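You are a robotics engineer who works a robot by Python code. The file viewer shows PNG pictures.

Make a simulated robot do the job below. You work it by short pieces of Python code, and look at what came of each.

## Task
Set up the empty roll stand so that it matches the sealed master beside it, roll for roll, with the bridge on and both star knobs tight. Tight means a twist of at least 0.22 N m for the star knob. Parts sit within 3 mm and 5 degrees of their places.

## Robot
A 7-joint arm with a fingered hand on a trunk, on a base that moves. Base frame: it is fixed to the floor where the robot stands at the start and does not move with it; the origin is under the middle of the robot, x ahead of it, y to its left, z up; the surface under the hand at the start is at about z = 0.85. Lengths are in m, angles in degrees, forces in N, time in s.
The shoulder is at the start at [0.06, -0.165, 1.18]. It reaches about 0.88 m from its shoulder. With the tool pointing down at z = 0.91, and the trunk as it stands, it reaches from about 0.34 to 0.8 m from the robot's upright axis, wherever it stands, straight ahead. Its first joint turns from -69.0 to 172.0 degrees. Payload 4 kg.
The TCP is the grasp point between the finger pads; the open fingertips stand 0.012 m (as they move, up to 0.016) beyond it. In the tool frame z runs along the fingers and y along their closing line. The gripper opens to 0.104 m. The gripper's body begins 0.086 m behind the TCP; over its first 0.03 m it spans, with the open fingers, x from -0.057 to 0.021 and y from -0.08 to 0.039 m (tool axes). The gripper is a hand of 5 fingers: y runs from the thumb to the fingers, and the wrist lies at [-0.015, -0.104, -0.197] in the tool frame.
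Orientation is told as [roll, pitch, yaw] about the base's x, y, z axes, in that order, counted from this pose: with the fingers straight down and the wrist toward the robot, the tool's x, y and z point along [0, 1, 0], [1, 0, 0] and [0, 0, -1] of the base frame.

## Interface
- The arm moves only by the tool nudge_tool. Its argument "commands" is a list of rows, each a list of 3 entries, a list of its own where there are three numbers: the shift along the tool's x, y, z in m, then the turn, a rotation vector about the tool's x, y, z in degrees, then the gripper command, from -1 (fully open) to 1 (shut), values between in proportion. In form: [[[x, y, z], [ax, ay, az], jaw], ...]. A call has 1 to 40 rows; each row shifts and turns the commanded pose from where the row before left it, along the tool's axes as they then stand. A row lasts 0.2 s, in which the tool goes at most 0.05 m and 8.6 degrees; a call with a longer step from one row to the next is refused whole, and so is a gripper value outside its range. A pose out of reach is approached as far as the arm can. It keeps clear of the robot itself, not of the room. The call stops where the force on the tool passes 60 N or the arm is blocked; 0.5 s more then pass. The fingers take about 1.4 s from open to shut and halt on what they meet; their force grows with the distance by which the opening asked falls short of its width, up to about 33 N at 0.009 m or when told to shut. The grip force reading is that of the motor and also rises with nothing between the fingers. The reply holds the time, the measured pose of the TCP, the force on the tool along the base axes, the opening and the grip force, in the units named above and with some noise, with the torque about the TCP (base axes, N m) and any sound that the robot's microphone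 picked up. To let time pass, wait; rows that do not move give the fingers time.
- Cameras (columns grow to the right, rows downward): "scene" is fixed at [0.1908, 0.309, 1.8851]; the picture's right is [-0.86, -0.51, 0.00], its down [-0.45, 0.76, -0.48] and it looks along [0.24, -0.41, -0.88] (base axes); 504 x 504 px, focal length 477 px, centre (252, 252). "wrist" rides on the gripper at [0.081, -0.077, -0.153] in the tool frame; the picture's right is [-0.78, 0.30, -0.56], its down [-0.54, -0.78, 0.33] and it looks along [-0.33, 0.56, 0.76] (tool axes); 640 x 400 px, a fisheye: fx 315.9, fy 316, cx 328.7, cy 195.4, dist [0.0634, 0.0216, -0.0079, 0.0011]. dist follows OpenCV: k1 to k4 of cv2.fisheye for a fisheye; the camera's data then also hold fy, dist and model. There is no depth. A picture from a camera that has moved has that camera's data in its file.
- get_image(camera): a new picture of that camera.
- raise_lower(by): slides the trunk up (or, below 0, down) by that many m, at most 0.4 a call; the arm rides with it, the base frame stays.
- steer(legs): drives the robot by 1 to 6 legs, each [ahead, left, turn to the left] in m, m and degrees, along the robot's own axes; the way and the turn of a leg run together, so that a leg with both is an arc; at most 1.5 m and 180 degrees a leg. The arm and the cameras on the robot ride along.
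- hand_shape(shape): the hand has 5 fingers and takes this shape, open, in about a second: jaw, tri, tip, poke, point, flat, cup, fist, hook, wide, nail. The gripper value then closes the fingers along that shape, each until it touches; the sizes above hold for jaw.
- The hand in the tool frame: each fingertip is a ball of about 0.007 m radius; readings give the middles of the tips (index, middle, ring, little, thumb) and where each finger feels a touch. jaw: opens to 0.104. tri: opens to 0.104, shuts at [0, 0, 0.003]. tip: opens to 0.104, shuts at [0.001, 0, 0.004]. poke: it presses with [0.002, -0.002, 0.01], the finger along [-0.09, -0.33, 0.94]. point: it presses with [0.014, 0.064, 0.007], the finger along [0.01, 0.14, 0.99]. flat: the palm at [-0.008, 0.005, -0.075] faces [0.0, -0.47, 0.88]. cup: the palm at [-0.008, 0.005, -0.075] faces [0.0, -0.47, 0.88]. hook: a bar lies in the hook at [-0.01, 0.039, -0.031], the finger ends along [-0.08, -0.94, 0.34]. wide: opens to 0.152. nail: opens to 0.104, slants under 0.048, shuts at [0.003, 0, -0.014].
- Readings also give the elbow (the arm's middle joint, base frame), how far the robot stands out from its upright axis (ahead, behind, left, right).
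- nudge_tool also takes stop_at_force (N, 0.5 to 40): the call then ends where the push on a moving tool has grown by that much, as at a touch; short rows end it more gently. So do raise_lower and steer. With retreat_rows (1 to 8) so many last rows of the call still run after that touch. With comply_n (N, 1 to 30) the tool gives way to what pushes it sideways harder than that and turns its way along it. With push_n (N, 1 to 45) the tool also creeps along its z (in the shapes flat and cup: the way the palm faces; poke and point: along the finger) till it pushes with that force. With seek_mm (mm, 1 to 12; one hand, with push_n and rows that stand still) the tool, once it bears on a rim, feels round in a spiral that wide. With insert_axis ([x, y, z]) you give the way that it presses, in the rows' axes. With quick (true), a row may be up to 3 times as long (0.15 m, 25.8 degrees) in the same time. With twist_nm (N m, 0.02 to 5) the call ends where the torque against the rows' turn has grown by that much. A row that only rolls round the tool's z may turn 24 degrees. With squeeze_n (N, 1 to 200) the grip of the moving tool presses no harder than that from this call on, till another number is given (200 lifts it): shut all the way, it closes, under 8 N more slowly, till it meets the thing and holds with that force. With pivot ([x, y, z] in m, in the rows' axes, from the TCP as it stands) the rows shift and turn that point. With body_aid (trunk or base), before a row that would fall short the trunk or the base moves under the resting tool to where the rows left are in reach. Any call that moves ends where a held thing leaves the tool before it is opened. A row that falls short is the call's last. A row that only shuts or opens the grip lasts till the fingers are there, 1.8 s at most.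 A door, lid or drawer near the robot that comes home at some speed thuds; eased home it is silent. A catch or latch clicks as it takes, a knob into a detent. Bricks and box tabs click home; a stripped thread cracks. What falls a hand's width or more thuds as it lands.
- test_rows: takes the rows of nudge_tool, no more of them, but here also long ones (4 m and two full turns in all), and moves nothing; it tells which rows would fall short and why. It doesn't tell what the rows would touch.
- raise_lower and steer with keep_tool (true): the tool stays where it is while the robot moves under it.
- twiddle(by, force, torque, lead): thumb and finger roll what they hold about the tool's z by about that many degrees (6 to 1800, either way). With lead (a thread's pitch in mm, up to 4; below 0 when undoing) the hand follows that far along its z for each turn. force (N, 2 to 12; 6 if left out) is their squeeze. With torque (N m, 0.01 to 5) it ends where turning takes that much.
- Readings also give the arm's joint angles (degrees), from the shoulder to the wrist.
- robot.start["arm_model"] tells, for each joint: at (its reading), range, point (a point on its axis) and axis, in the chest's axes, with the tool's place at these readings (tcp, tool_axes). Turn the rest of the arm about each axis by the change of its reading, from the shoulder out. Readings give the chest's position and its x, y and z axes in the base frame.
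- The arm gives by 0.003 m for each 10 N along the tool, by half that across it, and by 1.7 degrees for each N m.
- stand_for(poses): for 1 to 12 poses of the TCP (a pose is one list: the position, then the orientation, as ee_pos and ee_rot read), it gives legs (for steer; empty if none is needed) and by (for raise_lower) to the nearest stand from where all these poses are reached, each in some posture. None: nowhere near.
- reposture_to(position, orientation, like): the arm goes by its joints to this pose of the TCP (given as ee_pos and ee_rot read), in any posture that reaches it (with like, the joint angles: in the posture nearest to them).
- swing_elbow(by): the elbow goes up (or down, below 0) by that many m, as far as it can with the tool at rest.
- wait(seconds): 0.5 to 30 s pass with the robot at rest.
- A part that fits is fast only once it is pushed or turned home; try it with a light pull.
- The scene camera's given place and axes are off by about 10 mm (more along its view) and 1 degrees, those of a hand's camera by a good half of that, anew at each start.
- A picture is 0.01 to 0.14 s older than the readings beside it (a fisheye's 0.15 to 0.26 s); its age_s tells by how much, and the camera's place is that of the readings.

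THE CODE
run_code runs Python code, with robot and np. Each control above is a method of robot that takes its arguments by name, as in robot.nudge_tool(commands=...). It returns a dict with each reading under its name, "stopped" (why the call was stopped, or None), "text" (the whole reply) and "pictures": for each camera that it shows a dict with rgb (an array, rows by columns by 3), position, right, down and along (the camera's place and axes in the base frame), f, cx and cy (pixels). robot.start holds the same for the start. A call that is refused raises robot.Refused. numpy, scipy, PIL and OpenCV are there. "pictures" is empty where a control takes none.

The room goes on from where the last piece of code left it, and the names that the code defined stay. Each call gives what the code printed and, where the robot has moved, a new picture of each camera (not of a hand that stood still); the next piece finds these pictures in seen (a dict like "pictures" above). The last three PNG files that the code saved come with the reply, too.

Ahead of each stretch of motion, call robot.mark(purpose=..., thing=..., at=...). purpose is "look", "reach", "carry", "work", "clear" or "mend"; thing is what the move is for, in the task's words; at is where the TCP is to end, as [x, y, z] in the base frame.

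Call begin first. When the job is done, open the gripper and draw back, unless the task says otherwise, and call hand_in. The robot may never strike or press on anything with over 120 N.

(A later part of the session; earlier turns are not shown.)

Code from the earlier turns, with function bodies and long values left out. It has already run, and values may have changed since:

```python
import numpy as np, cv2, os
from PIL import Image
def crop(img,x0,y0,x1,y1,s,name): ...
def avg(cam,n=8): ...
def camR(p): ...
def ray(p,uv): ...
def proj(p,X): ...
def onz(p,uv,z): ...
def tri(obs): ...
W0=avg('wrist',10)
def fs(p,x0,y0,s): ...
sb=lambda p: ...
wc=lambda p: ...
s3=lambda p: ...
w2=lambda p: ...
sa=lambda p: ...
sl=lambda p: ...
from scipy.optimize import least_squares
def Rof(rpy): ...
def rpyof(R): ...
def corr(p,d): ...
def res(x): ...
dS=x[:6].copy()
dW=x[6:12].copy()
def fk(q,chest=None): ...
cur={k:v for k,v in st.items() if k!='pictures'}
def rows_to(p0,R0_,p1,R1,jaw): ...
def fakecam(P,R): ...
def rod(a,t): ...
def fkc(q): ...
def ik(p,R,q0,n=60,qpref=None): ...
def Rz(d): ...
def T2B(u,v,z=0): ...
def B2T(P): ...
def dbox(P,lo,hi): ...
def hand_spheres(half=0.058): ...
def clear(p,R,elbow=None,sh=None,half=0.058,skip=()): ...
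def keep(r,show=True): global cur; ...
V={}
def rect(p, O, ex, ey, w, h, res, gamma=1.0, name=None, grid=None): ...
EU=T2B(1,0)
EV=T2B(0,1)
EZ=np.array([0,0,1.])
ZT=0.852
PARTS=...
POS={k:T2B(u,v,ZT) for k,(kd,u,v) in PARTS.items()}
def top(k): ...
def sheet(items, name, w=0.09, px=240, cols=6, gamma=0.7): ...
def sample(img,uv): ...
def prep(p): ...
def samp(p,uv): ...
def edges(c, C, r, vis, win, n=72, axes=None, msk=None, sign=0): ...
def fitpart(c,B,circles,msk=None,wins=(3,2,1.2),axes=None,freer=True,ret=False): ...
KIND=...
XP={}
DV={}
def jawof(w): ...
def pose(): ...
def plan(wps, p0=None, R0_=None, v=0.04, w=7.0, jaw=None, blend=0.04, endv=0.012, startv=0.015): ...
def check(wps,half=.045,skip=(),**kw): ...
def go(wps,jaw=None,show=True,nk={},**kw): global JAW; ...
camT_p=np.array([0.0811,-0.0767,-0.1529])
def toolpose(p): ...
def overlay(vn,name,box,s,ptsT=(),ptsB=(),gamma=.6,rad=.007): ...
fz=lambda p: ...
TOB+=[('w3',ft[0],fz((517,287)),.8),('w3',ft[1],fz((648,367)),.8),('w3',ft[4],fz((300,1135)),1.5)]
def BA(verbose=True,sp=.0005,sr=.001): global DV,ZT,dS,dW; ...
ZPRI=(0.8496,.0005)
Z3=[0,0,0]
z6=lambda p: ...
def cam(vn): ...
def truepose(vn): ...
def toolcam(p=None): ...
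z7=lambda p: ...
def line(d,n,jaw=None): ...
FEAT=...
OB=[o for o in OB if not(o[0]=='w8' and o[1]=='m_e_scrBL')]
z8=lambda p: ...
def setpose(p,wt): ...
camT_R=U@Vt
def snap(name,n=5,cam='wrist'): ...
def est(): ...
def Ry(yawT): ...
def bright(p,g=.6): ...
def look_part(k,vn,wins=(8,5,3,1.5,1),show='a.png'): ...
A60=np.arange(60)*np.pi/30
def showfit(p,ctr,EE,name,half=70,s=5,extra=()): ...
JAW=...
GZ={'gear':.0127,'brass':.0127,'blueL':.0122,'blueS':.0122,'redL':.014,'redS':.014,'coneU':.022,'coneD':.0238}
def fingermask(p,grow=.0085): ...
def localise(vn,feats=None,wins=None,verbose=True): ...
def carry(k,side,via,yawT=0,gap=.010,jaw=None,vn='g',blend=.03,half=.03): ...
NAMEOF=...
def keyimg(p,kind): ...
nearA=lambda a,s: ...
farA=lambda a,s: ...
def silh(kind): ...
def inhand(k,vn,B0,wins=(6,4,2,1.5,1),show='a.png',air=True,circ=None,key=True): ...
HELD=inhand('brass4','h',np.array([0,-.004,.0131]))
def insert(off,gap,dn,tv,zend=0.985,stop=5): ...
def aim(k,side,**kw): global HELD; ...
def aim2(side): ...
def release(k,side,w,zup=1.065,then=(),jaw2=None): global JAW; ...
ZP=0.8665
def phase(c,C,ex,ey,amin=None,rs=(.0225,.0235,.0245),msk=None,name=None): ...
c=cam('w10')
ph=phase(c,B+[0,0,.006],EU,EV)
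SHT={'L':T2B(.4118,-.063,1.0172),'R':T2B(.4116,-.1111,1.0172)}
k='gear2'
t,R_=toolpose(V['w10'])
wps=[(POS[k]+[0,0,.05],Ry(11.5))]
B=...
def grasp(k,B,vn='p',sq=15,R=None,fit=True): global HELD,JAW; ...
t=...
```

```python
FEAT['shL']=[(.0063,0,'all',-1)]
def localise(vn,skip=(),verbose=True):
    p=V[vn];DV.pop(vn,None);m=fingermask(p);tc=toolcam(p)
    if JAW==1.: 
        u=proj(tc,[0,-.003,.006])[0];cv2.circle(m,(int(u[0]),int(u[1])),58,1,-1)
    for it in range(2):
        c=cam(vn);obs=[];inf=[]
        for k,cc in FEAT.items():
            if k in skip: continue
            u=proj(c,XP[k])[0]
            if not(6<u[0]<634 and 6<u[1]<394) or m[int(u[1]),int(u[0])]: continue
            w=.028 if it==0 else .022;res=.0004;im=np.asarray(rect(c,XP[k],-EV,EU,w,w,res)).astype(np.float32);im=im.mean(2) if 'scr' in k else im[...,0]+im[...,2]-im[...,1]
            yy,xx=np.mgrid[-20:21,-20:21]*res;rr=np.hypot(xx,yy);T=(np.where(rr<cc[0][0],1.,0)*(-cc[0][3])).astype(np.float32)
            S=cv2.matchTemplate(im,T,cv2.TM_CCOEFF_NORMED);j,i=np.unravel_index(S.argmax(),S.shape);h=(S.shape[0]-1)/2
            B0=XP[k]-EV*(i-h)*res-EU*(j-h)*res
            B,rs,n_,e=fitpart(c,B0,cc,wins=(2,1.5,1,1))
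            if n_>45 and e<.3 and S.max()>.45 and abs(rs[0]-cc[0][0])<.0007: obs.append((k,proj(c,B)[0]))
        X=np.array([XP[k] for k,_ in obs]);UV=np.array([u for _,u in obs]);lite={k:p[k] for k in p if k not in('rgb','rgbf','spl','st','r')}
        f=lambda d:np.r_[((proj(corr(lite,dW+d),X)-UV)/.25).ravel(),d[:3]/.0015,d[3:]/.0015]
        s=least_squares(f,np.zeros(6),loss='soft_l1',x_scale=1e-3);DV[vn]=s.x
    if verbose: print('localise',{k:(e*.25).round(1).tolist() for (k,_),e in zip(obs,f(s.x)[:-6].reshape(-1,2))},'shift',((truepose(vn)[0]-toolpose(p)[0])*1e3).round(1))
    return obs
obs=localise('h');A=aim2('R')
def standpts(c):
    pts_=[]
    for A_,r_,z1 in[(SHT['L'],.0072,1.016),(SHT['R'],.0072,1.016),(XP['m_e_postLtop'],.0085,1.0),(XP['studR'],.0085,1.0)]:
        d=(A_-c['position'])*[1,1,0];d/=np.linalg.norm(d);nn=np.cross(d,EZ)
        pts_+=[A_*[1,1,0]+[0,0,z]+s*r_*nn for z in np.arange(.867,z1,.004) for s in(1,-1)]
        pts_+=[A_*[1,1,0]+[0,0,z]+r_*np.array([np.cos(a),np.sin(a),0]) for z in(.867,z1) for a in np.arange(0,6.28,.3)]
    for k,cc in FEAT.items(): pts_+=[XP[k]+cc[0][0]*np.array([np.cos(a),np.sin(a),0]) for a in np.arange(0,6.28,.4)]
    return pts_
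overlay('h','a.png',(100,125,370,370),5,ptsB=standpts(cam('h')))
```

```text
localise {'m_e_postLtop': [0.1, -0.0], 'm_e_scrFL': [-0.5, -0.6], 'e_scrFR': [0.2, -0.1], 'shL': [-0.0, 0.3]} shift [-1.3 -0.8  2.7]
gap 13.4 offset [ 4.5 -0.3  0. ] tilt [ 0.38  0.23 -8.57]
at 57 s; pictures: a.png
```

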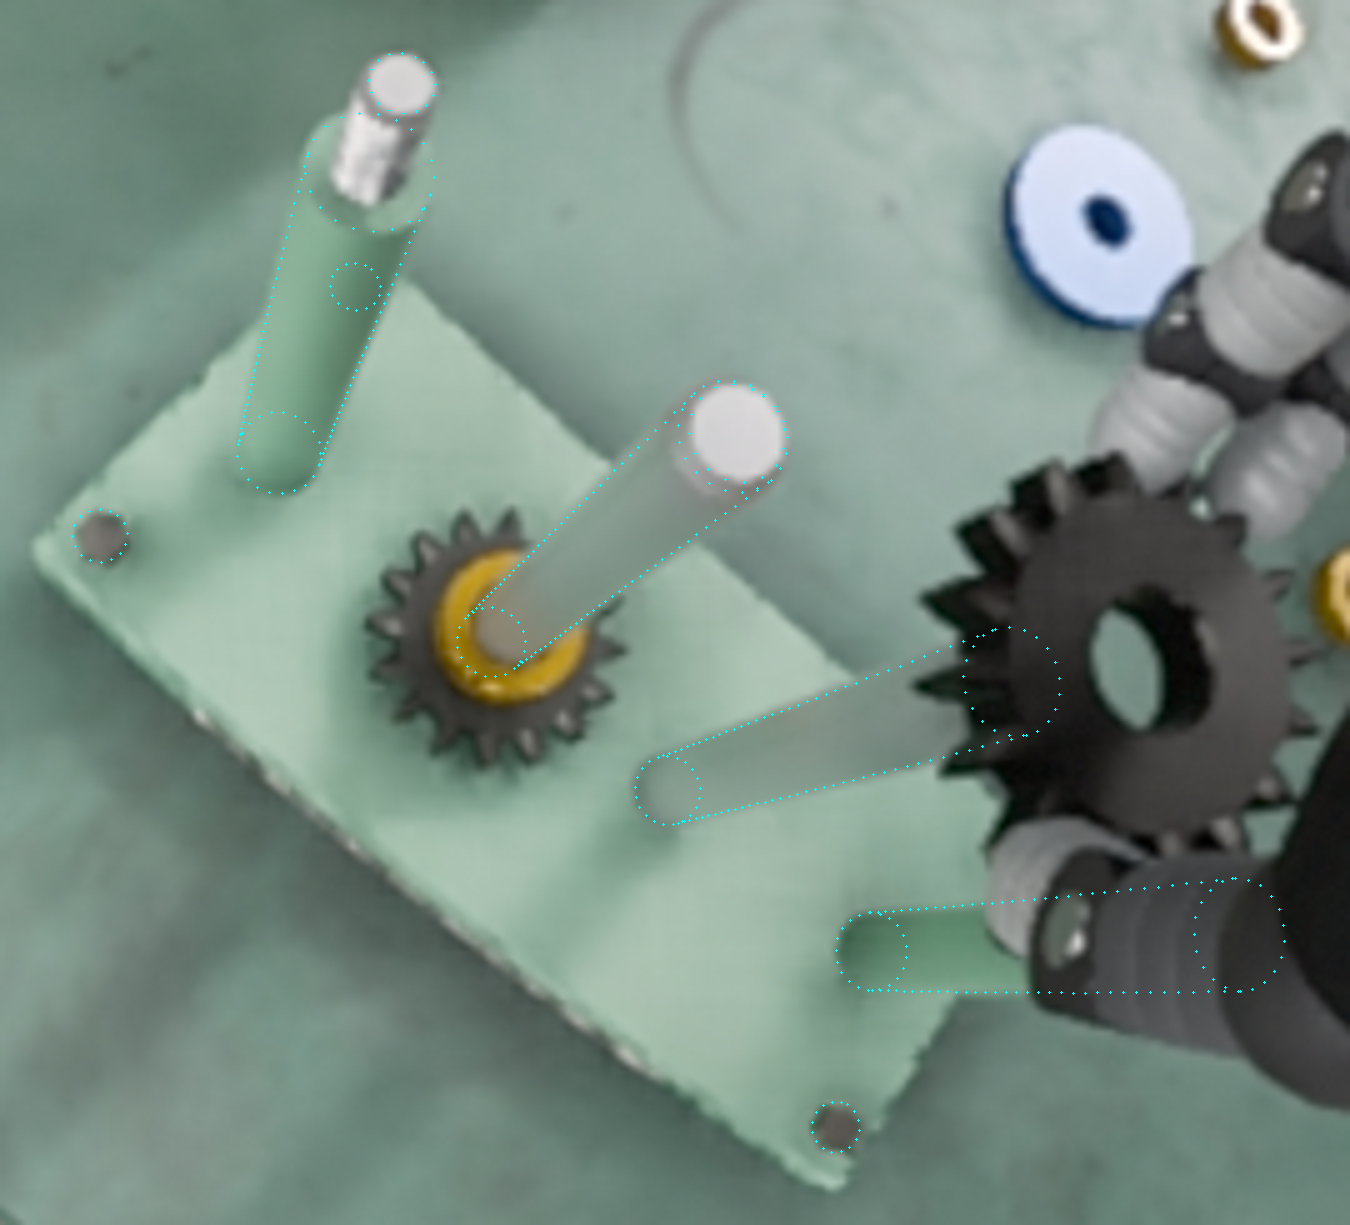

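```python
NV=[20]
def enlist(vn,obs,sig=.25):
    nm='w%d'%NV[0];NV[0]+=1;V[nm]=V[vn];DV[nm]=DV.get(vn,np.zeros(6)).copy()
    for k,u in obs: OB.append((nm,k,u,sig))
    return nm
nh=enlist('h',obs)
J0=JAW;JAW=0;enlist('r',localise('r'));JAW=J0
c=cam('h')
for k in 'blueL2 brass2 blueS1 brass3 redL2'.split():
    kd=KIND[PARTS[k][0]];B,rs,n,e=fitpart(c,POS[k],kd['c'],wins=(2,1.5,1));print(k,(B2T(B-POS[k])*1000).round(1),(rs*1000).round(1),n,round(e,2));OB.append((nh,k,proj(c,B+[0,0,kd['h']])[0],.35))
SAMEZ=[('m_e_scrBL','m_e_scrFL'),('m_e_scrFL','e_scrFR'),('m_e_postLtop','studR'),('br0','br1'),('br1','br2'),('br2','br3'),('m_scrFL','m_scrFR'),('m_knobL','m_knobR')]
def BA(verbose=True,sp=.0008,sr=.0015):
    global dS,dW,ZT
    ks=sorted({o[1] for o in OB});vs=sorted({o[0] for o in OB if V[o[0]].get('model')=='fisheye'})
    X0=np.array([top(k) if k in PARTS else XP[k] for k in ks]);ki={k:i for i,k in enumerate(ks)};vi={v:i for i,v in enumerate(vs)};nv=len(vs)
    grp={}
    for o in OB: grp.setdefault(o[0],[]).append(o)
    G={v:(np.array([ki[o[1]] for o in g]),np.array([o[2] for o in g]),np.array([o[3] for o in g])[:,None]) for v,g in grp.items()}
    pi=[ki[k] for k in ks if k in PARTS];ph=np.array([KIND[PARTS[k][0]]['h'] for k in ks if k in PARTS])
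    za=[ki[a] for a,b in SAMEZ];zb=[ki[b] for a,b in SAMEZ]
    lite={v:{k:V[v][k] for k in V[v] if k not in('rgb','rgbf','spl','st','r')} for v in G}
    tc={k:W0[k] for k in('f','fy','cx','cy','dist','model')};tc['position']=camT_p;tc['right'],tc['down'],tc['along']=camT_R.T
    TP=np.array([o[1] for o in TOB]);TU=np.array([o[2] for o in TOB]);TS=np.array([o[3] for o in TOB])[:,None]
    def res(x,parts=False):
        X=x[13+6*nv:].reshape(-1,3);dv=x[13:13+6*nv].reshape(-1,6);r=[]
        for v,(i,uv,sg) in G.items():
            c=corr(lite[v],x[6:12]+dv[vi[v]]) if v in vi else corr(lite[v],x[:6])
            r.append(((proj(c,X[i])-uv)/sg).ravel())
        r.append(((proj(corr(tc,x[6:12]),TP)-TU)/TS).ravel())
        r+=[(X[pi,2]-x[12]-ph)/.0007,(X[za,2]-X[zb,2])/.0002]
        r+=[x[:3]/.015,x[3:6]/.01,x[6:9]/.008,x[9:12]/.004,[(x[12]-ZPRI[0])/ZPRI[1]],(dv[:,:3]/sr).ravel(),(dv[:,3:]/sp).ravel()]
        return r if parts else np.concatenate(r)
    s=least_squares(res,np.r_[dS,dW,ZT,np.concatenate([DV.get(v,np.zeros(6)) for v in vs]),X0.ravel()],loss='soft_l1',x_scale=1e-3,max_nfev=25)
    x=s.x;dS=x[:6].copy();dW=x[6:12].copy();ZT=x[12];DV.update({v:x[13+6*i:19+6*i] for v,i in vi.items()})
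    cov=np.linalg.inv(s.jac.T@s.jac);sd=np.sqrt(np.diag(cov))
    for k,P in zip(ks,x[13+6*nv:].reshape(-1,3)):
        if k in PARTS: POS[k]=np.array([P[0],P[1],ZT])
        else: XP[k]=P.copy()
    for k in PARTS: POS[k][2]=ZT
    print('cost',round(s.cost,1),'n',len(OB),'dS',np.degrees(dS[:3]).round(2),(dS[3:]*1e3).round(1),'dW',np.degrees(dW[:3]).round(2),(dW[3:]*1e3).round(1),'+-',np.degrees(sd[6:9]).round(2),(sd[9:12]*1e3).round(1),'ZT',round(ZT,4))
    if verbose:
        rr=res(x,True)
        for (v,g),r_ in zip(grp.items(),rr):
            print(v,(np.degrees(DV[v][:3]).round(2),(DV[v][3:]*1e3).round(1)) if v in DV else '',[(o[1],e.round(1).tolist()) for o,e in zip(g,r_.reshape(-1,2)) if np.abs(e).max()>1.5])
        print('tool pts',rr[len(G)].round(1))
BA()
print({k:B2T(XP[k]).round(4).tolist() for k in ('m_e_postLtop','shL','studR','m_e_scrBL','m_e_scrFL','e_scrFR')})
def setstand():
    e=XP['m_e_postLtop']-XP['studR'];e[2]=0;e/=np.linalg.norm(e);mid=(XP['m_e_postLtop']+XP['studR'])/2
    SHT['L']=XP['shL'].copy();SHT['R']=XP['shL']-e*.0481;print(B2T(SHT['L']),B2T(SHT['R']),B2T(mid))
setstand();obs=localise('h');HELD=inhand('gear2','h',HELD,show=None);A=aim2('R')
```

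```text
localise {'m_e_postLtop': [0.2, 0.1], 'm_e_scrBL': [0.2, -0.3], 'm_e_scrFL': [-0.1, -0.0], 'e_scrFR': [0.1, 0.1], 'shL': [-0.6, 0.0]} shift [ 0.9 -0.6 -0.7]
blueL2 [-1.   0.3  0. ] [29.9  6.8] 137 0.3
brass2 [-1.3  0.5  0. ] [14.3  6.2] 101 0.17
blueS1 [-2.3 -0.4  0. ] [17.  6.] 108 0.18
brass3 [-1.6  0.8  0. ] [14.3  7.2] 108 0.14
redL2 [-1.6  2.9  0. ] [27.  23.8  6.9] 133 0.25
cost 47.9 n 122 dS [-0.43 -1.02 -0.38] [-0.3 -4.1 -9.1] dW [-0.4   0.44  0.14] [-2.2 -0.1  2.1] +- [0.1  0.12 0.11] [0.6 0.5 1.1] ZT 0.8496
s  []
s1  []
w0 (array([0.02, 0.02, 0.03]), array([-0.2,  0.1, -0.6])) [('m_e_scrBL', [0.5, 2.2])]
w1 (array([ 0.01, -0.03,  0.02]), array([-0.3, -0.2,  0.1])) []
w2 (array([-0.02, -0.02, -0.01]), array([0.2, 0.1, 1.4])) [('shL', [1.5, 0.3])]
w3 (array([-0.04, -0.03,  0.05]), array([-0.9,  1.6, -0.1])) []
w6 (array([-0.04,  0.  , -0.02]), array([0.9, 0.6, 1.4])) []
w7 (array([-0.16,  0.14, -0.22]), array([-0.4, -1.1, -1.4])) []
w8 (array([-0.02, -0.02, -0.05]), array([ 1.1, -0.4, -0.5])) []
w9 (array([ 0.02, -0.05,  0.08]), array([-0.3,  0.6,  0.6])) []
w10 (array([ 0.02, -0.06, -0.01]), array([-0.5, -0.2,  0.1])) []
w20 (array([0.05, 0.08, 0.01]), array([ 1.6,  0.3, -3. ])) []
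w21 (array([0.05, 0.06, 0.03]), array([-0.2, -0.3,  0.8])) []
tool pts [ 0.3 -0.5 -1.1 -0.2  1.   0.7]
{'m_e_postLtop': [0.4115, -0.0046, 1.025], 'shL': [0.4112, -0.0624, 1.0189], 'studR': [0.4111, -0.1684, 1.025], 'm_e_scrBL': [0.4484, 0.0086, 0.8705], 'm_e_scrFL': [0.3744, 0.0084, 0.8705], 'e_scrFR': [0.3744, -0.1813, 0.8705]}
[ 0.4112 -0.0624  1.0189] [ 0.4111 -0.1105  1.0189] [ 0.4113 -0.0865  1.025 ]
localise {'m_e_postLtop': [-0.0, 0.1], 'm_e_scrFL': [-0.2, -0.3], 'e_scrFR': [0.2, 0.0], 'shL': [0.0, 0.0]} shift [-1.2 -0.3  3.1]
gear2 in hand [-1.6 -2.  12.8] radii [8.4 8.8] [23, 23] 0.12
gap 12.1 offset [ 4.7 -0.7  0. ] tilt [ 0.33  0.25 -8.54]
at 57 s; pictures: none, as the robot has not moved
```

```python
def insert(off,gap,dn,tv,zend=0.986,stop=5,turn=0):
    tot=tv[2]-zend;a=max(gap-.004,0)
    n0=max(1,int(np.ceil(np.linalg.norm(off+dn*a)/.005)))
    rows=line(off+dn*a,n0);rows=[[r_[0],[0,0,-turn/n0],r_[2]] for r_ in rows]
    rows+=line(dn*.009,3);rest=tot-a-.009;rows+=line(dn*rest,int(np.ceil(rest/.005)))
    r=keep(robot.nudge_tool(commands=rows,stop_at_force=stop));print(r['fingertips'],r.get('touch'))
    snap('i',3);return r['stopped'] is None
if insert(*A,turn=2):
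    localise('i');tv,Rv=truepose('i');print('shaft in tool',(Rv.T@(SHT['R']-tv)*1e3).round(1))
```

```text
t 60.7 stop None pos [0.3506, -0.2436, 0.9828] rot [-0.1, -0.1, -6.7] F [2.0, -3.8, 0.3] M [-0.01, -0.01, 0.01] w 0.0411 g 14.9 
   q [19.1, 70.4, -40.0, 125.8, 30.9, -65.5, 62.0] elbowT [ 0.171 -0.43   1.216] base [-0.1023, 0.0175, 0.3] chest [-0.1019, 0.0137, 1.3301]
[[0.0078, 0.0254, 0.0043], [-0.0073, 0.0291, 0.0039], [-0.0244, -0.0038, -0.0659], [-0.0369, -0.007, -0.0711], [0.0, -0.0309, 0.0029]] [[0.0079, 0.0223, 0.0038], [-0.0071, 0.0251, 0.0032], None, None, [-0.0003, -0.0284, 0.0039]]
localise {'m_e_postLtop': [-0.1, 0.2], 'e_scrFR': [-0.2, 0.1], 'shL': [0.2, -0.5]} shift [ 0.7 -0.3  0.2]
shaft in tool [ -1.3  -3.  -35.7]
at 61 s; pictures: scene, wrist
```

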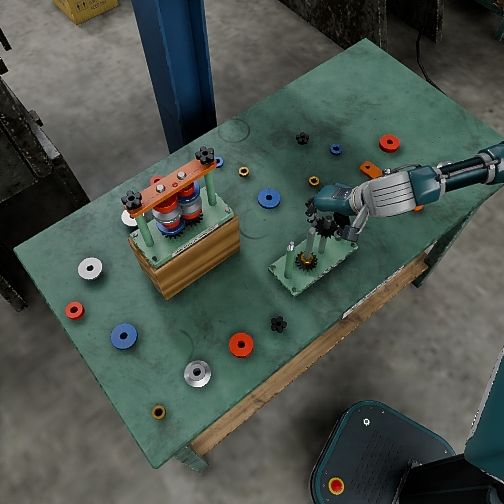

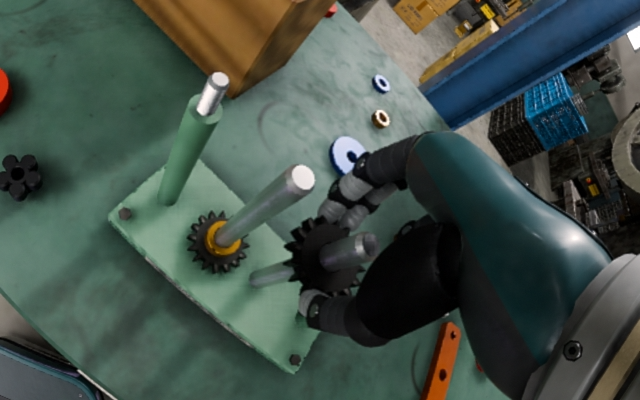

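```python
def release(k,side,w,zup=1.065,then=None,jaw2=None,ease=True,still=2,**kw):
    global JAW
    t,R_=pose();F=np.array(cur['wrist_force'])*[1,1,0];pre=[]
    if ease and np.linalg.norm(F)>2.5: pre=line(R_.T@F*.00022,1)
    JAW=jawof(w)
    robot.mark(purpose='clear',thing=NAMEOF[PARTS[k][0]]+' on the '+{'L':'left','R':'right'}[side]+' shaft',at=[float(t[0]),float(t[1]),zup])
    rows,_=plan([(t*[1,1,0]+[0,0,zup],R_)],p0=t,R0_=R_,v=.035,endv=.02)
    r=keep(robot.nudge_tool(commands=pre+[[Z3,Z3,JAW]]+rows));print([l for l in r['text'].split('\n') if 'sound' in l or 'hear' in l])
    return r
release('gear2','R',.064)
snap('r');localise('r');c=cam('r');mid=(SHT['L']+SHT['R'])/2
rect(c,mid*[1,1,0]+[0,0,ZP+.012],-EV,EU,.13,.08,.00012,.6,'a.png',grid=.01)
crop(avg('scene')['rgb'],280,220,350,290,10,'b.png')
```

```text
t 63.3 stop None pos [0.3512, -0.243, 1.0649] rot [0.1, 0.0, -6.7] F [-1.2, -0.1, 0.4] M [-0.01, 0.01, -0.01] w 0.063 g 0.0 
   q [26.8, 74.3, -34.3, 131.0, 43.9, -73.6, 58.8] elbowT [ 0.175 -0.436  1.248] base [-0.1023, 0.0175, 0.3] chest [-0.1038, 0.0136, 1.3302]
[]
localise {'m_e_postLtop': [0.2, 0.2], 'm_e_scrFL': [-0.1, -0.3], 'e_scrFR': [0.0, 0.0], 'shL': [-0.1, -0.0]} shift [ 1.  -1.1 -5.2]
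at 63 s; pictures: scene, wrist, a.png, b.png
```

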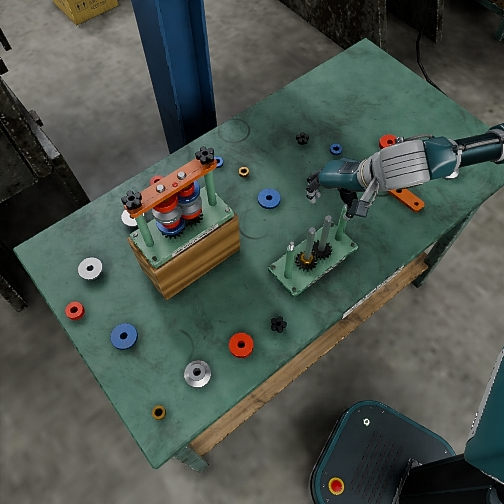

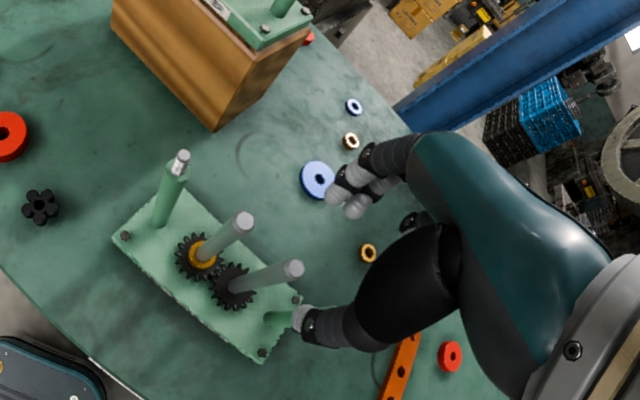

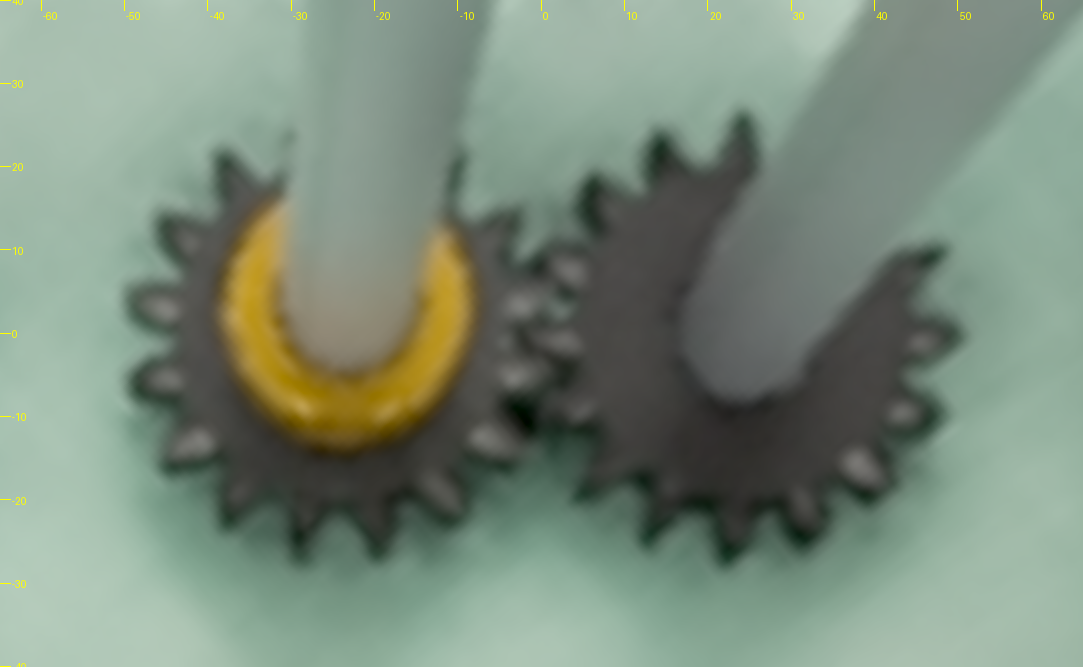

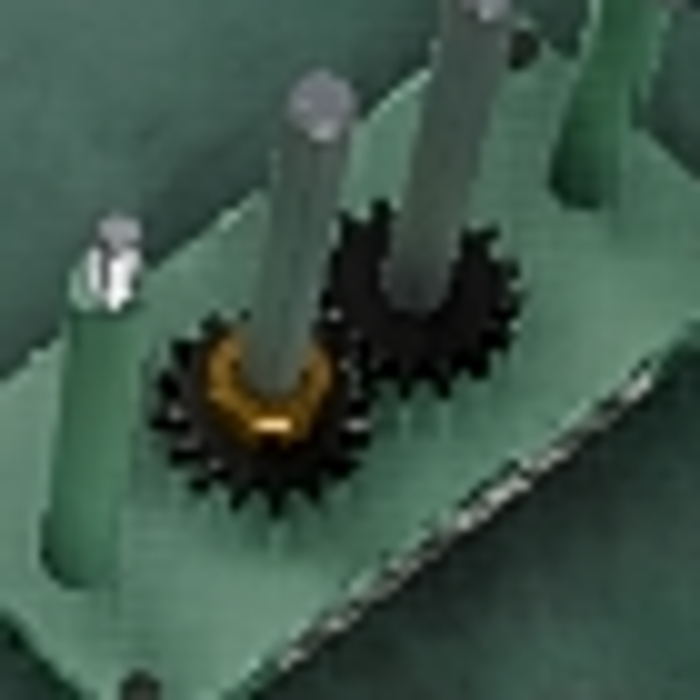

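```python
def go(wps,jaw=None,show=True,nk={},still=2,**kw):
    global JAW
    rows,poses=plan(wps,jaw=jaw,**kw)
    if jaw is not None: JAW=jaw
    return keep(robot.nudge_tool(commands=rows+[[Z3,Z3,JAW]]*still,**nk),show)
def armclear():
    t,R_=pose();sh=np.array(cur['chest position'])+Rz(cur['robot x, y, heading'][2])@[.057,-.162,0]
    return clear(t,R_,cur['elbow'],sh,half=.04,skip=('plate',))
def look_part(k,vn,wins=(8,5,3,1.5,1),show='a.png',key=True):
    kind=PARTS[k][0];p=V[vn];c=corr(keyimg(p,kind),dW) if key else cam(vn);cc=silh(kind)[:2] if key else KIND[kind]['c']
    B,rs,n,e,EE=fitpart(c,POS[k],cc,wins=wins,ret=True,msk=fingermask(p,.007))
    print(k,'moved by',(B2T(B-POS[k])*1e3).round(1),'radii',(rs*1e3).round(1),n,round(e,2))
    if show: showfit(p,proj(c,B)[0],EE,show,half=55,s=5,extra=[proj(c,B+[0,0,c_[1]]+r_*np.stack([np.cos(A60),np.sin(A60),0*A60],1)) for c_,r_ in zip(cc,rs)])
    good=n>35 and e<.35 and np.abs(rs-[c_[0] for c_ in cc]).max()<.0012 and np.linalg.norm(B-POS[k])<.008
    return B,good
def approach(k,side,via,yawT,w,up=.045,**kw):
    wps=via+[(POS[k]+[0,0,GZ[PARTS[k][0]]+up],Ry(yawT))]
    if not check(wps,half=w/2+.008,skip=('plate',),**kw): return None,False
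    robot.mark(purpose='reach',thing=NAMEOF[PARTS[k][0]]+' for the '+{'L':'left','R':'right'}[side]+' shaft',at=[float(a) for a in POS[k]+[0,0,GZ[PARTS[k][0]]]])
    go(wps,jaw=jawof(w),**kw);print('arm',armclear());snap('p');return look_part(k,'p',show='c.png')
k='brass3'
B,good=approach(k,'R',[(T2B(.555,-.225,1.05),Ry(5))],5,.046)
if good and grasp(k,B,sq=12,R=Ry(5)):
    t,_=toolpose(V['g'])
    if carry(k,'R',[(t*[1,1,0]+[0,0,1.075],Ry(5))],yawT=5,blend=.06): A=aim(k,'R')
```

```text
11 rows; clear ('stand', (0.016, 'hand')) ; every row is in reach
t 66.2 stop None pos [0.4629, -0.4282, 0.9072] rot [-0.1, 0.0, -14.9] F [0.4, -0.2, -0.6] M [0.02, 0.0, 0.01] w 0.0473 g 0.0 
   q [26.0, 62.2, -38.3, 80.8, 46.2, -44.8, 33.8] elbowT [ 0.194 -0.397  1.183] base [-0.1023, 0.0175, 0.3] chest [-0.1029, 0.0136, 1.3288]
arm ('stand', (0.053, 'cam'))
brass3 moved by [ 0.8 -1.1  0. ] radii [14.6 14.1] 72 0.14
t 69.6 stop None pos [0.4671, -0.4303, 0.8641] rot [-0.1, 0.0, -14.9] F [-0.3, 0.4, -0.4] M [0.0, -0.04, -0.01] w 0.0194 g 11.9 
   q [25.5, 57.5, -39.3, 73.9, 44.3, -40.2, 31.7] elbowT [ 0.197 -0.382  1.16 ] base [-0.1023, 0.0175, 0.3] chest [-0.1028, 0.0136, 1.3288]
[[0.0086, 0.016, 0.0045], [-0.008, 0.0157, 0.0034], [-0.0241, -0.0065, -0.0622], [-0.0358, -0.0072, -0.0681], [0.0015, -0.0205, 0.0026]] [[0.008, 0.0113, 0.0035], [-0.0059, 0.0108, 0.0045], None, None, [0.0003, -0.0135, 0.0022]]
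15 rows; clear ('stand', (0.011, 'hand')) ; every row is in reach
t 73.1 stop None pos [0.3487, -0.2447, 1.0434] rot [0.1, 0.0, -15.3] F [-0.2, -0.5, -0.8] M [-0.03, -0.02, -0.02] w 0.0193 g 11.8 
   q [25.2, 70.6, -36.5, 130.9, 36.2, -79.2, 67.8] elbowT [ 0.182 -0.427  1.225] base [-0.1023, 0.0175, 0.3] chest [-0.1034, 0.0134, 1.3299]
[[0.0086, 0.016, 0.0045], [-0.009, 0.0147, 0.0039], [-0.0248, -0.0038, -0.0653], [-0.0373, -0.0058, -0.0702], [-0.0012, -0.0187, 0.0022]] [[0.0067, 0.0114, 0.0036], [-0.0065, 0.0113, 0.0043], None, None, [-0.0016, -0.0137, 0.0026]]
localise {'m_e_postLtop': [0.2, 0.2], 'm_e_scrFL': [-0.2, -0.0], 'e_scrFR': [0.0, 0.0], 'shL': [-0.1, -0.1]} shift [ 0.6 -0.2 -1.5]
brass3 in hand [-0.5 -0.8 14.1] radii [14.  13.9  8.7  8.5] [19, 25, 22, 22] 0.21
gap 8.7 offset [ 0.4 -0.2  0. ] tilt [  0.17   0.04 -15.28]
at 73 s; pictures: scene, wrist, c.png, a.png
```

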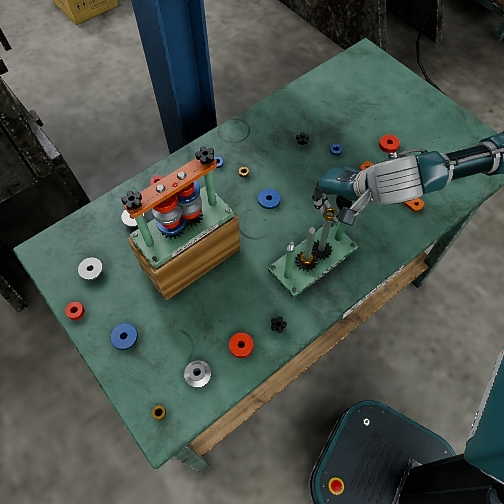

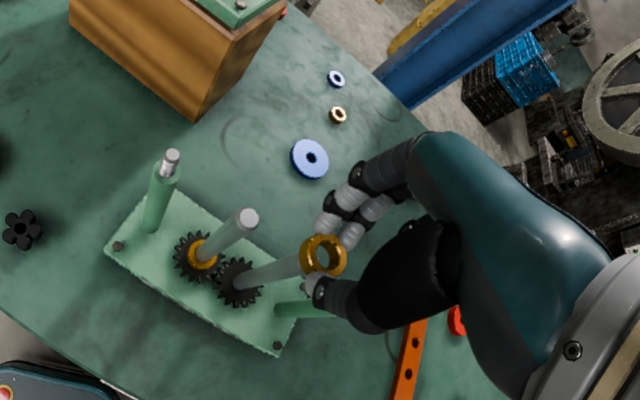

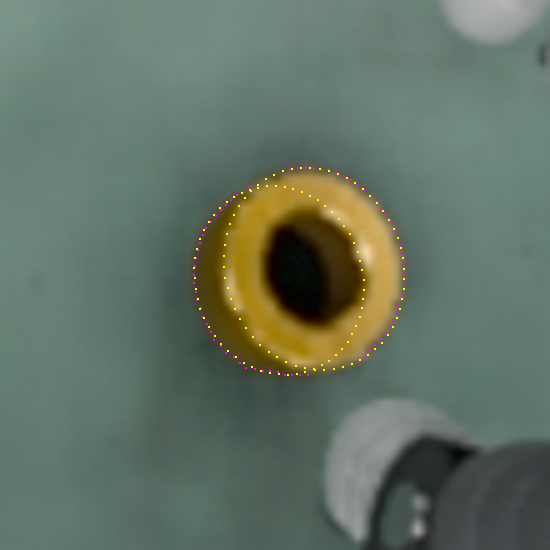

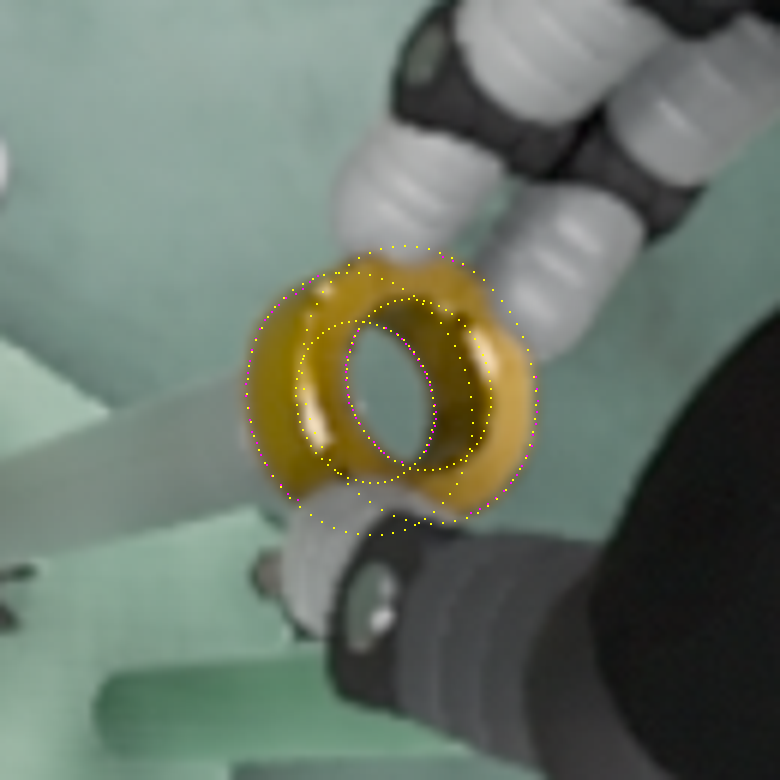

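```python
def release(k,side,w,zup=1.062,ease=True):
    # opens; gives the first waypoint (straight up) for the move that follows
    global JAW
    t,R_=pose();F=np.array(cur['wrist_force'])*[1,1,0];pre=[]
    if ease and np.linalg.norm(F)>2.5: pre=line(R_.T@F*.00022,1)
    JAW=jawof(w)
    robot.mark(purpose='clear',thing=NAMEOF[PARTS[k][0]]+' on the '+{'L':'left','R':'right'}[side]+' shaft',at=[float(t[0]),float(t[1]),zup])
    r=keep(robot.nudge_tool(commands=pre+[[Z3,Z3,JAW]]),False);print('released',r['gripper_width'],r['wrist_force'],r.get('touch'),[l for l in r['text'].split('\n') if 'sound' in l or 'hear' in l])
    return (t*[1,1,0]+[0,0,zup],R_)
def approach(k,side,via,yawT,w,up=.045,late=0,R=None,**kw):
    global JAW
    wps=via+[(POS[k]+[0,0,GZ[PARTS[k][0]]+up],Ry(yawT) if R is None else R)]
    rows,poses=plan(wps,**kw);j0=JAW
    free=[(P,R_) for P,R_ in poses if not(late and P[2]<1.05 and np.linalg.norm((P-poses[0][0])[:2])<.004)]
    cl=min((clear(P,R_,half=w/2+.008,skip=('plate',)) for P,R_ in free),key=lambda c:c[1][0]);tx=robot.test_rows(commands=rows)['text'].split('\n')[0];print(len(rows),'rows',cl,tx)
    if not tx.startswith('every') or cl[1][0]<.005: return None,False
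    for i,row in enumerate(rows): row[2]=j0 if i<late else jawof(w)
    JAW=jawof(w)
    robot.mark(purpose='reach',thing=NAMEOF[PARTS[k][0]]+(' for the '+{'L':'left','R':'right'}[side]+' shaft' if side else ''),at=[float(a) for a in POS[k]+[0,0,GZ[PARTS[k][0]]]])
    keep(robot.nudge_tool(commands=rows+[[Z3,Z3,JAW]]*2));print('arm',armclear());snap('p');return look_part(k,'p',show='c.png')
GZ.update(blueL=.0120)
if insert(*A):
    up=release('brass3','R',.04,zup=1.07)
    k='blueL2';B,good=approach(k,'L',[up,(T2B(.59,-.115,1.06),Ry(40))],40,.078,late=3,blend=.03)
```

```text
t 76.2 stop None pos [0.35, -0.2458, 0.9876] rot [0.1, 0.0, -15.3] F [1.6, -2.4, -0.6] M [0.0, -0.03, 0.0] w 0.0206 g 12.1 
   q [21.0, 68.5, -41.4, 126.8, 28.1, -73.1, 70.3] elbowT [ 0.176 -0.422  1.211] base [-0.1023, 0.0175, 0.3] chest [-0.1021, 0.0142, 1.3315]
[[0.0086, 0.016, 0.0045], [-0.0093, 0.0155, 0.0041], [-0.0248, -0.0038, -0.0653], [-0.0373, -0.0058, -0.0702], [0.0002, -0.0193, 0.0015]] [[0.0061, 0.0122, 0.0032], [-0.0064, 0.0122, 0.0044], None, None, [-0.0005, -0.0135, 0.0016]]
released 0.0408 [0.1, 0.6, -0.5] None []
14 rows ('stand', (0.022, 'hand')) every row is in reach
t 81.9 stop None pos [0.5391, -0.3178, 0.9087] rot [0.1, 0.2, 20.1] F [0.1, -0.6, -0.6] M [0.01, 0.0, 0.01] w 0.0803 g 0.0 
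   q [39.8, 45.8, -39.9, 64.6, 68.0, -48.5, -18.9] elbowT [ 0.249 -0.312  1.151] base [-0.1023, 0.0175, 0.3] chest [-0.1015, 0.0143, 1.331]
arm ('stand', (0.048, 'fore'))
blueL2 moved by [ 1.8 -0.2  0. ] radii [30.9 30.8] 71 0.1
at 82 s; pictures: scene, wrist, c.png
```

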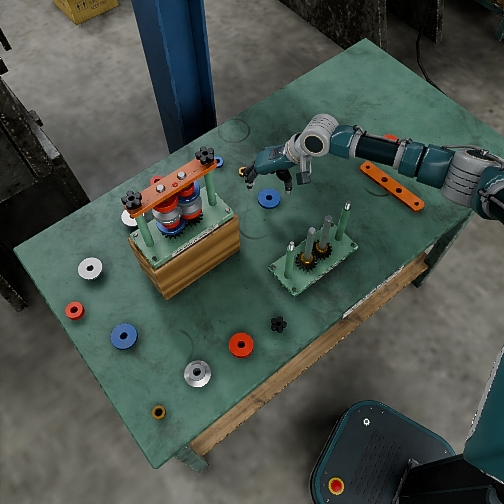

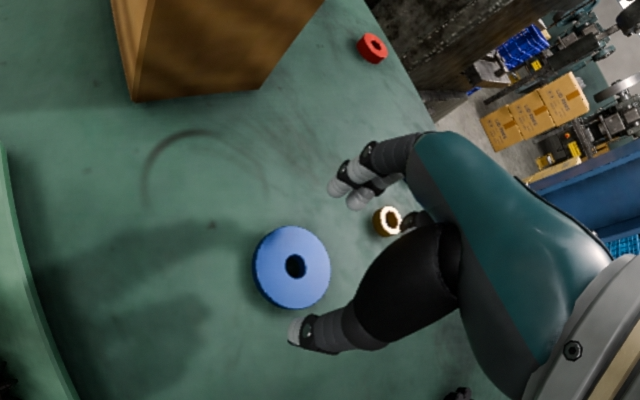

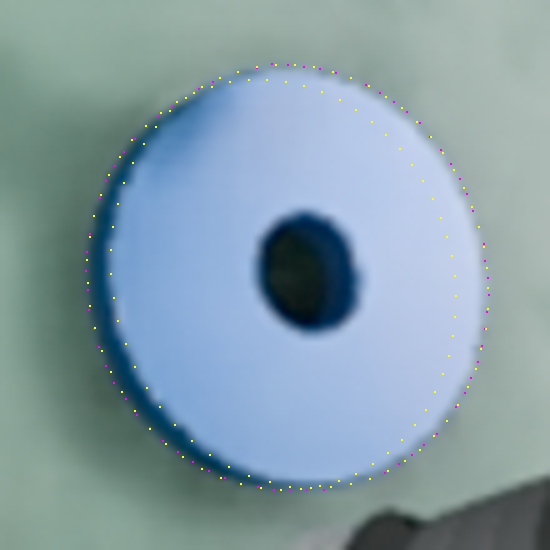

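```python
B2,_=look_part('redS2','p',wins=(5,3,1.5,1),show=None);POS['redS2']=B2;print(B2T(B2))
ok=grasp('blueL2',B,sq=15,R=Ry(40));print(ok,armclear(),HELD)
HELD=inhand('blueL2','g',HELD,air=False)
```

```text
redS2 moved by [4.4 6.1 0. ] radii [22.5 20.6] 60 0.21
[0.8454 0.0891 0.8496]
t 84.9 stop None pos [0.5423, -0.3216, 0.8624] rot [0.2, 0.1, 20.1] F [-0.6, 0.2, 2.2] M [0.0, 0.1, 0.03] w 0.0516 g 15.3 
   q [39.9, 42.2, -41.8, 55.9, 71.6, -43.5, -25.9] elbowT [ 0.251 -0.295  1.135] base [-0.1023, 0.0175, 0.3] chest [-0.103, 0.0141, 1.3294]
[[0.009, 0.0314, 0.0031], [-0.0091, 0.0312, 0.0027], [-0.0254, -0.0068, -0.0591], [-0.0358, -0.0079, -0.0651], [0.0, -0.0371, 0.0028]] [[0.0075, 0.027, 0.0049], [-0.0082, 0.0258, 0.0036], None, None, [-0.0003, -0.0344, 0.0053]]
True ('stand', (0.02, 'fore')) [ 0.     -0.0019  0.0124]
blueL2 in hand [ 0.7 -2.4 12.4] radii [30.8 30.9] [14, 25] 0.19
at 85 s; pictures: scene, wrist, a.png
```

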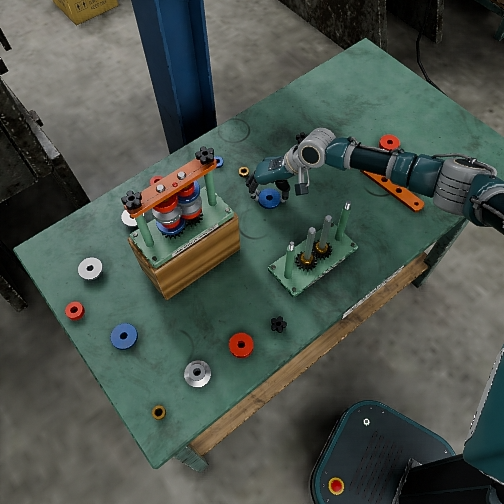

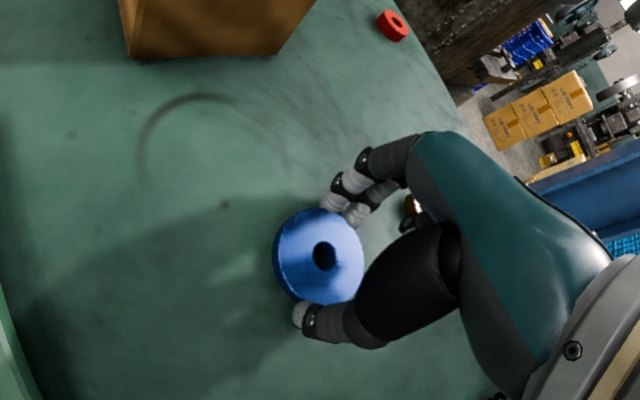

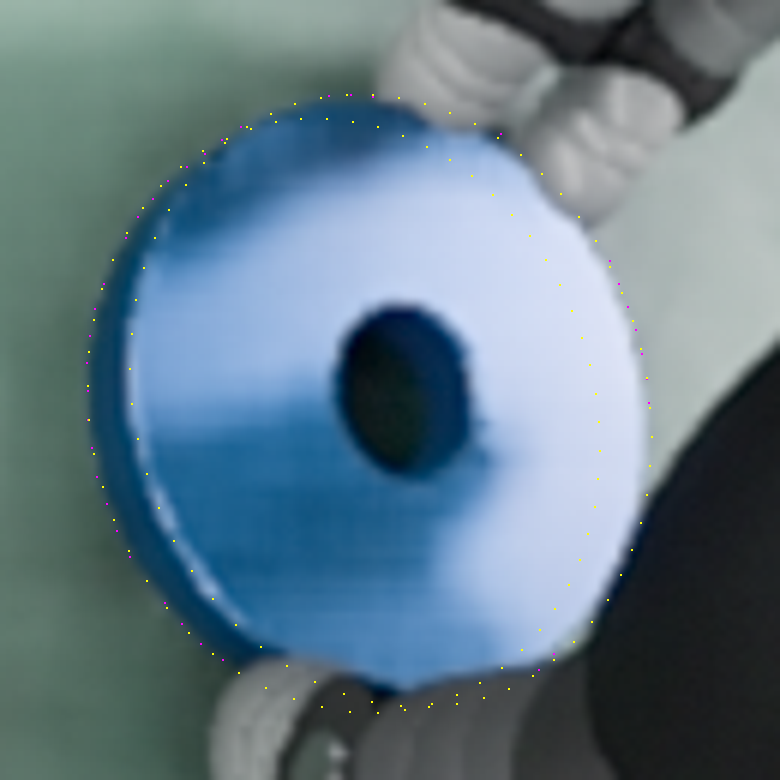

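```python
t,_=toolpose(V['g'])
if carry('blueL2','L',[(t*[1,1,0]+[0,0,1.075],Ry(28))],yawT=5,blend=.06,half=.04): A=aim('blueL2','L')
```

```text
14 rows; clear ('stand', (0.016, 'hand')) ; every row is in reach
t 88.3 stop None pos [0.3665, -0.2011, 1.0384] rot [0.2, -0.2, -14.8] F [-0.2, 0.0, -1.5] M [0.02, 0.01, 0.01] w 0.0501 g 15.5 
   q [31.0, 60.1, -41.3, 129.3, 31.3, -87.0, 67.6] elbowT [ 0.209 -0.384  1.181] base [-0.1023, 0.0175, 0.3] chest [-0.1015, 0.0141, 1.3302]
[[0.009, 0.0314, 0.0031], [-0.0089, 0.0304, 0.0033], [-0.0253, -0.005, -0.0651], [-0.0374, -0.0049, -0.0717], [0.0, -0.0371, 0.0028]] [[0.0079, 0.0253, 0.0043], [-0.0076, 0.0265, 0.0034], None, None, [-0.0005, -0.0319, 0.0032]]
localise {'m_e_postLtop': [0.0, 0.1], 'm_e_scrBL': [0.0, -0.1], 'm_e_scrFL': [-0.0, -0.0], 'e_scrFR': [-0.1, 0.0]} shift [-0.2  0.6 -0.5]
blueL2 in hand [-0.3 -2.8 12.4] radii [30.6 31.1  7.4  7.8] [11, 20, 13, 20] 0.18
gap 5.9 offset [0.8 1.1 0. ] tilt [  0.29  -0.22 -14.88]
at 88 s; pictures: scene, wrist, a.png
```

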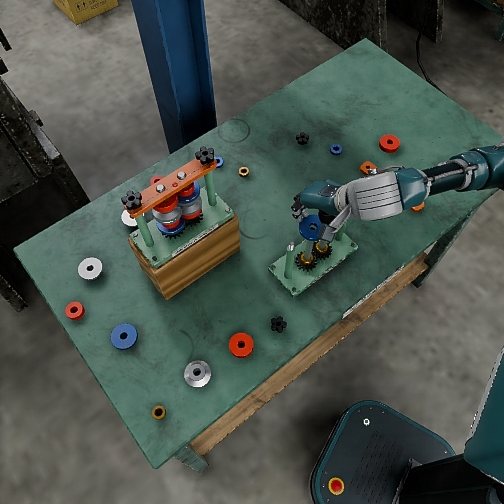

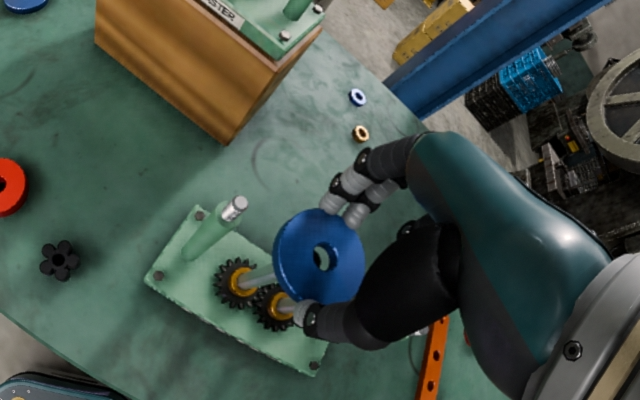

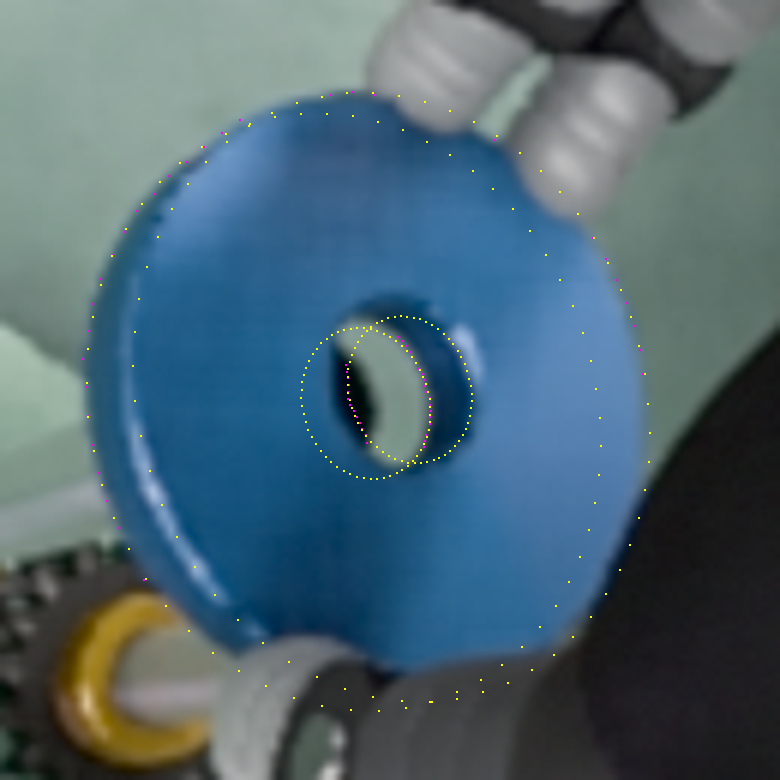

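```python
HELD=np.array([.0002,-.0026,.0124]);A=aim2('L')
if insert(*A):
    up=release('blueL2','L',.072,zup=1.07)
    k='blueS2';B,good=approach(k,'R',[up,(T2B(.57,-.30,1.05),Ry(0))],0,.052,late=3,blend=.03)
    if good:
        ok=grasp(k,B,sq=12,R=Ry(0));print(ok,HELD);HELD=inhand(k,'g',HELD,air=False)
```

```text
gap 6.0 offset [0.3 0.9 0. ] tilt [  0.29  -0.22 -14.88]
t 91.3 stop None pos [0.367, -0.2013, 0.986] rot [0.2, -0.2, -14.8] F [1.8, -1.7, -0.6] M [-0.02, 0.0, 0.01] w 0.0502 g 14.9 
   q [26.6, 59.1, -45.1, 125.4, 24.7, -80.5, 69.4] elbowT [ 0.197 -0.386  1.169] base [-0.1023, 0.0175, 0.3] chest [-0.1013, 0.0137, 1.3299]
[[0.009, 0.0314, 0.0031], [-0.0094, 0.0301, 0.004], [-0.0245, -0.0041, -0.0651], [-0.0374, -0.0049, -0.0717], [0.0, -0.0371, 0.0028]] [[0.0066, 0.0253, 0.0042], [-0.0076, 0.0259, 0.0042], None, None, [-0.0007, -0.0327, 0.0032]]
released 0.0724 [0.0, 0.2, 1.4] None []
16 rows ('stand', (0.019, 'hand')) every row is in reach
t 96.6 stop None pos [0.4616, -0.5607, 0.9114] rot [-0.3, -0.3, -20.2] F [0.8, 0.5, -0.1] M [-0.02, -0.03, -0.02] w 0.0517 g 0.0 
   q [31.1, 61.4, -35.2, 57.4, 63.3, -39.7, 9.4] elbowT [ 0.207 -0.391  1.189] base [-0.1023, 0.0175, 0.3] chest [-0.101, 0.0127, 1.3295]
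arm ('stand', (0.137, 'cam'))
blueS2 moved by [ 1.3 -1.   0. ] radii [17.4 17.5] 72 0.19
t 99.8 stop None pos [0.4663, -0.56, 0.8622] rot [-0.1, 0.2, -20.1] F [0.5, 0.4, 1.1] M [0.01, -0.02, -0.01] w 0.0246 g 8.5 
   q [32.6, 55.0, -35.3, 47.2, 64.9, -35.5, 2.0] elbowT [ 0.22  -0.363  1.166] base [-0.1023, 0.0175, 0.3] chest [-0.101, 0.0129, 1.3295]
[[0.0085, 0.0186, 0.0037], [-0.0074, 0.0186, 0.0043], [-0.0253, -0.0064, -0.0622], [-0.0359, -0.0079, -0.0683], [0.0003, -0.023, 0.003]] [[0.0078, 0.015, 0.0052], [-0.0066, 0.0138, 0.004], None, None, [0.001, -0.0178, 0.0027]]
True [ 0.     -0.0012  0.0127]
blueS2 in hand [-0.8 -1.1 12.7] radii [16.8 17.9] [20, 24] 0.18
at 100 s; pictures: scene, wrist, c.png, a.png
```

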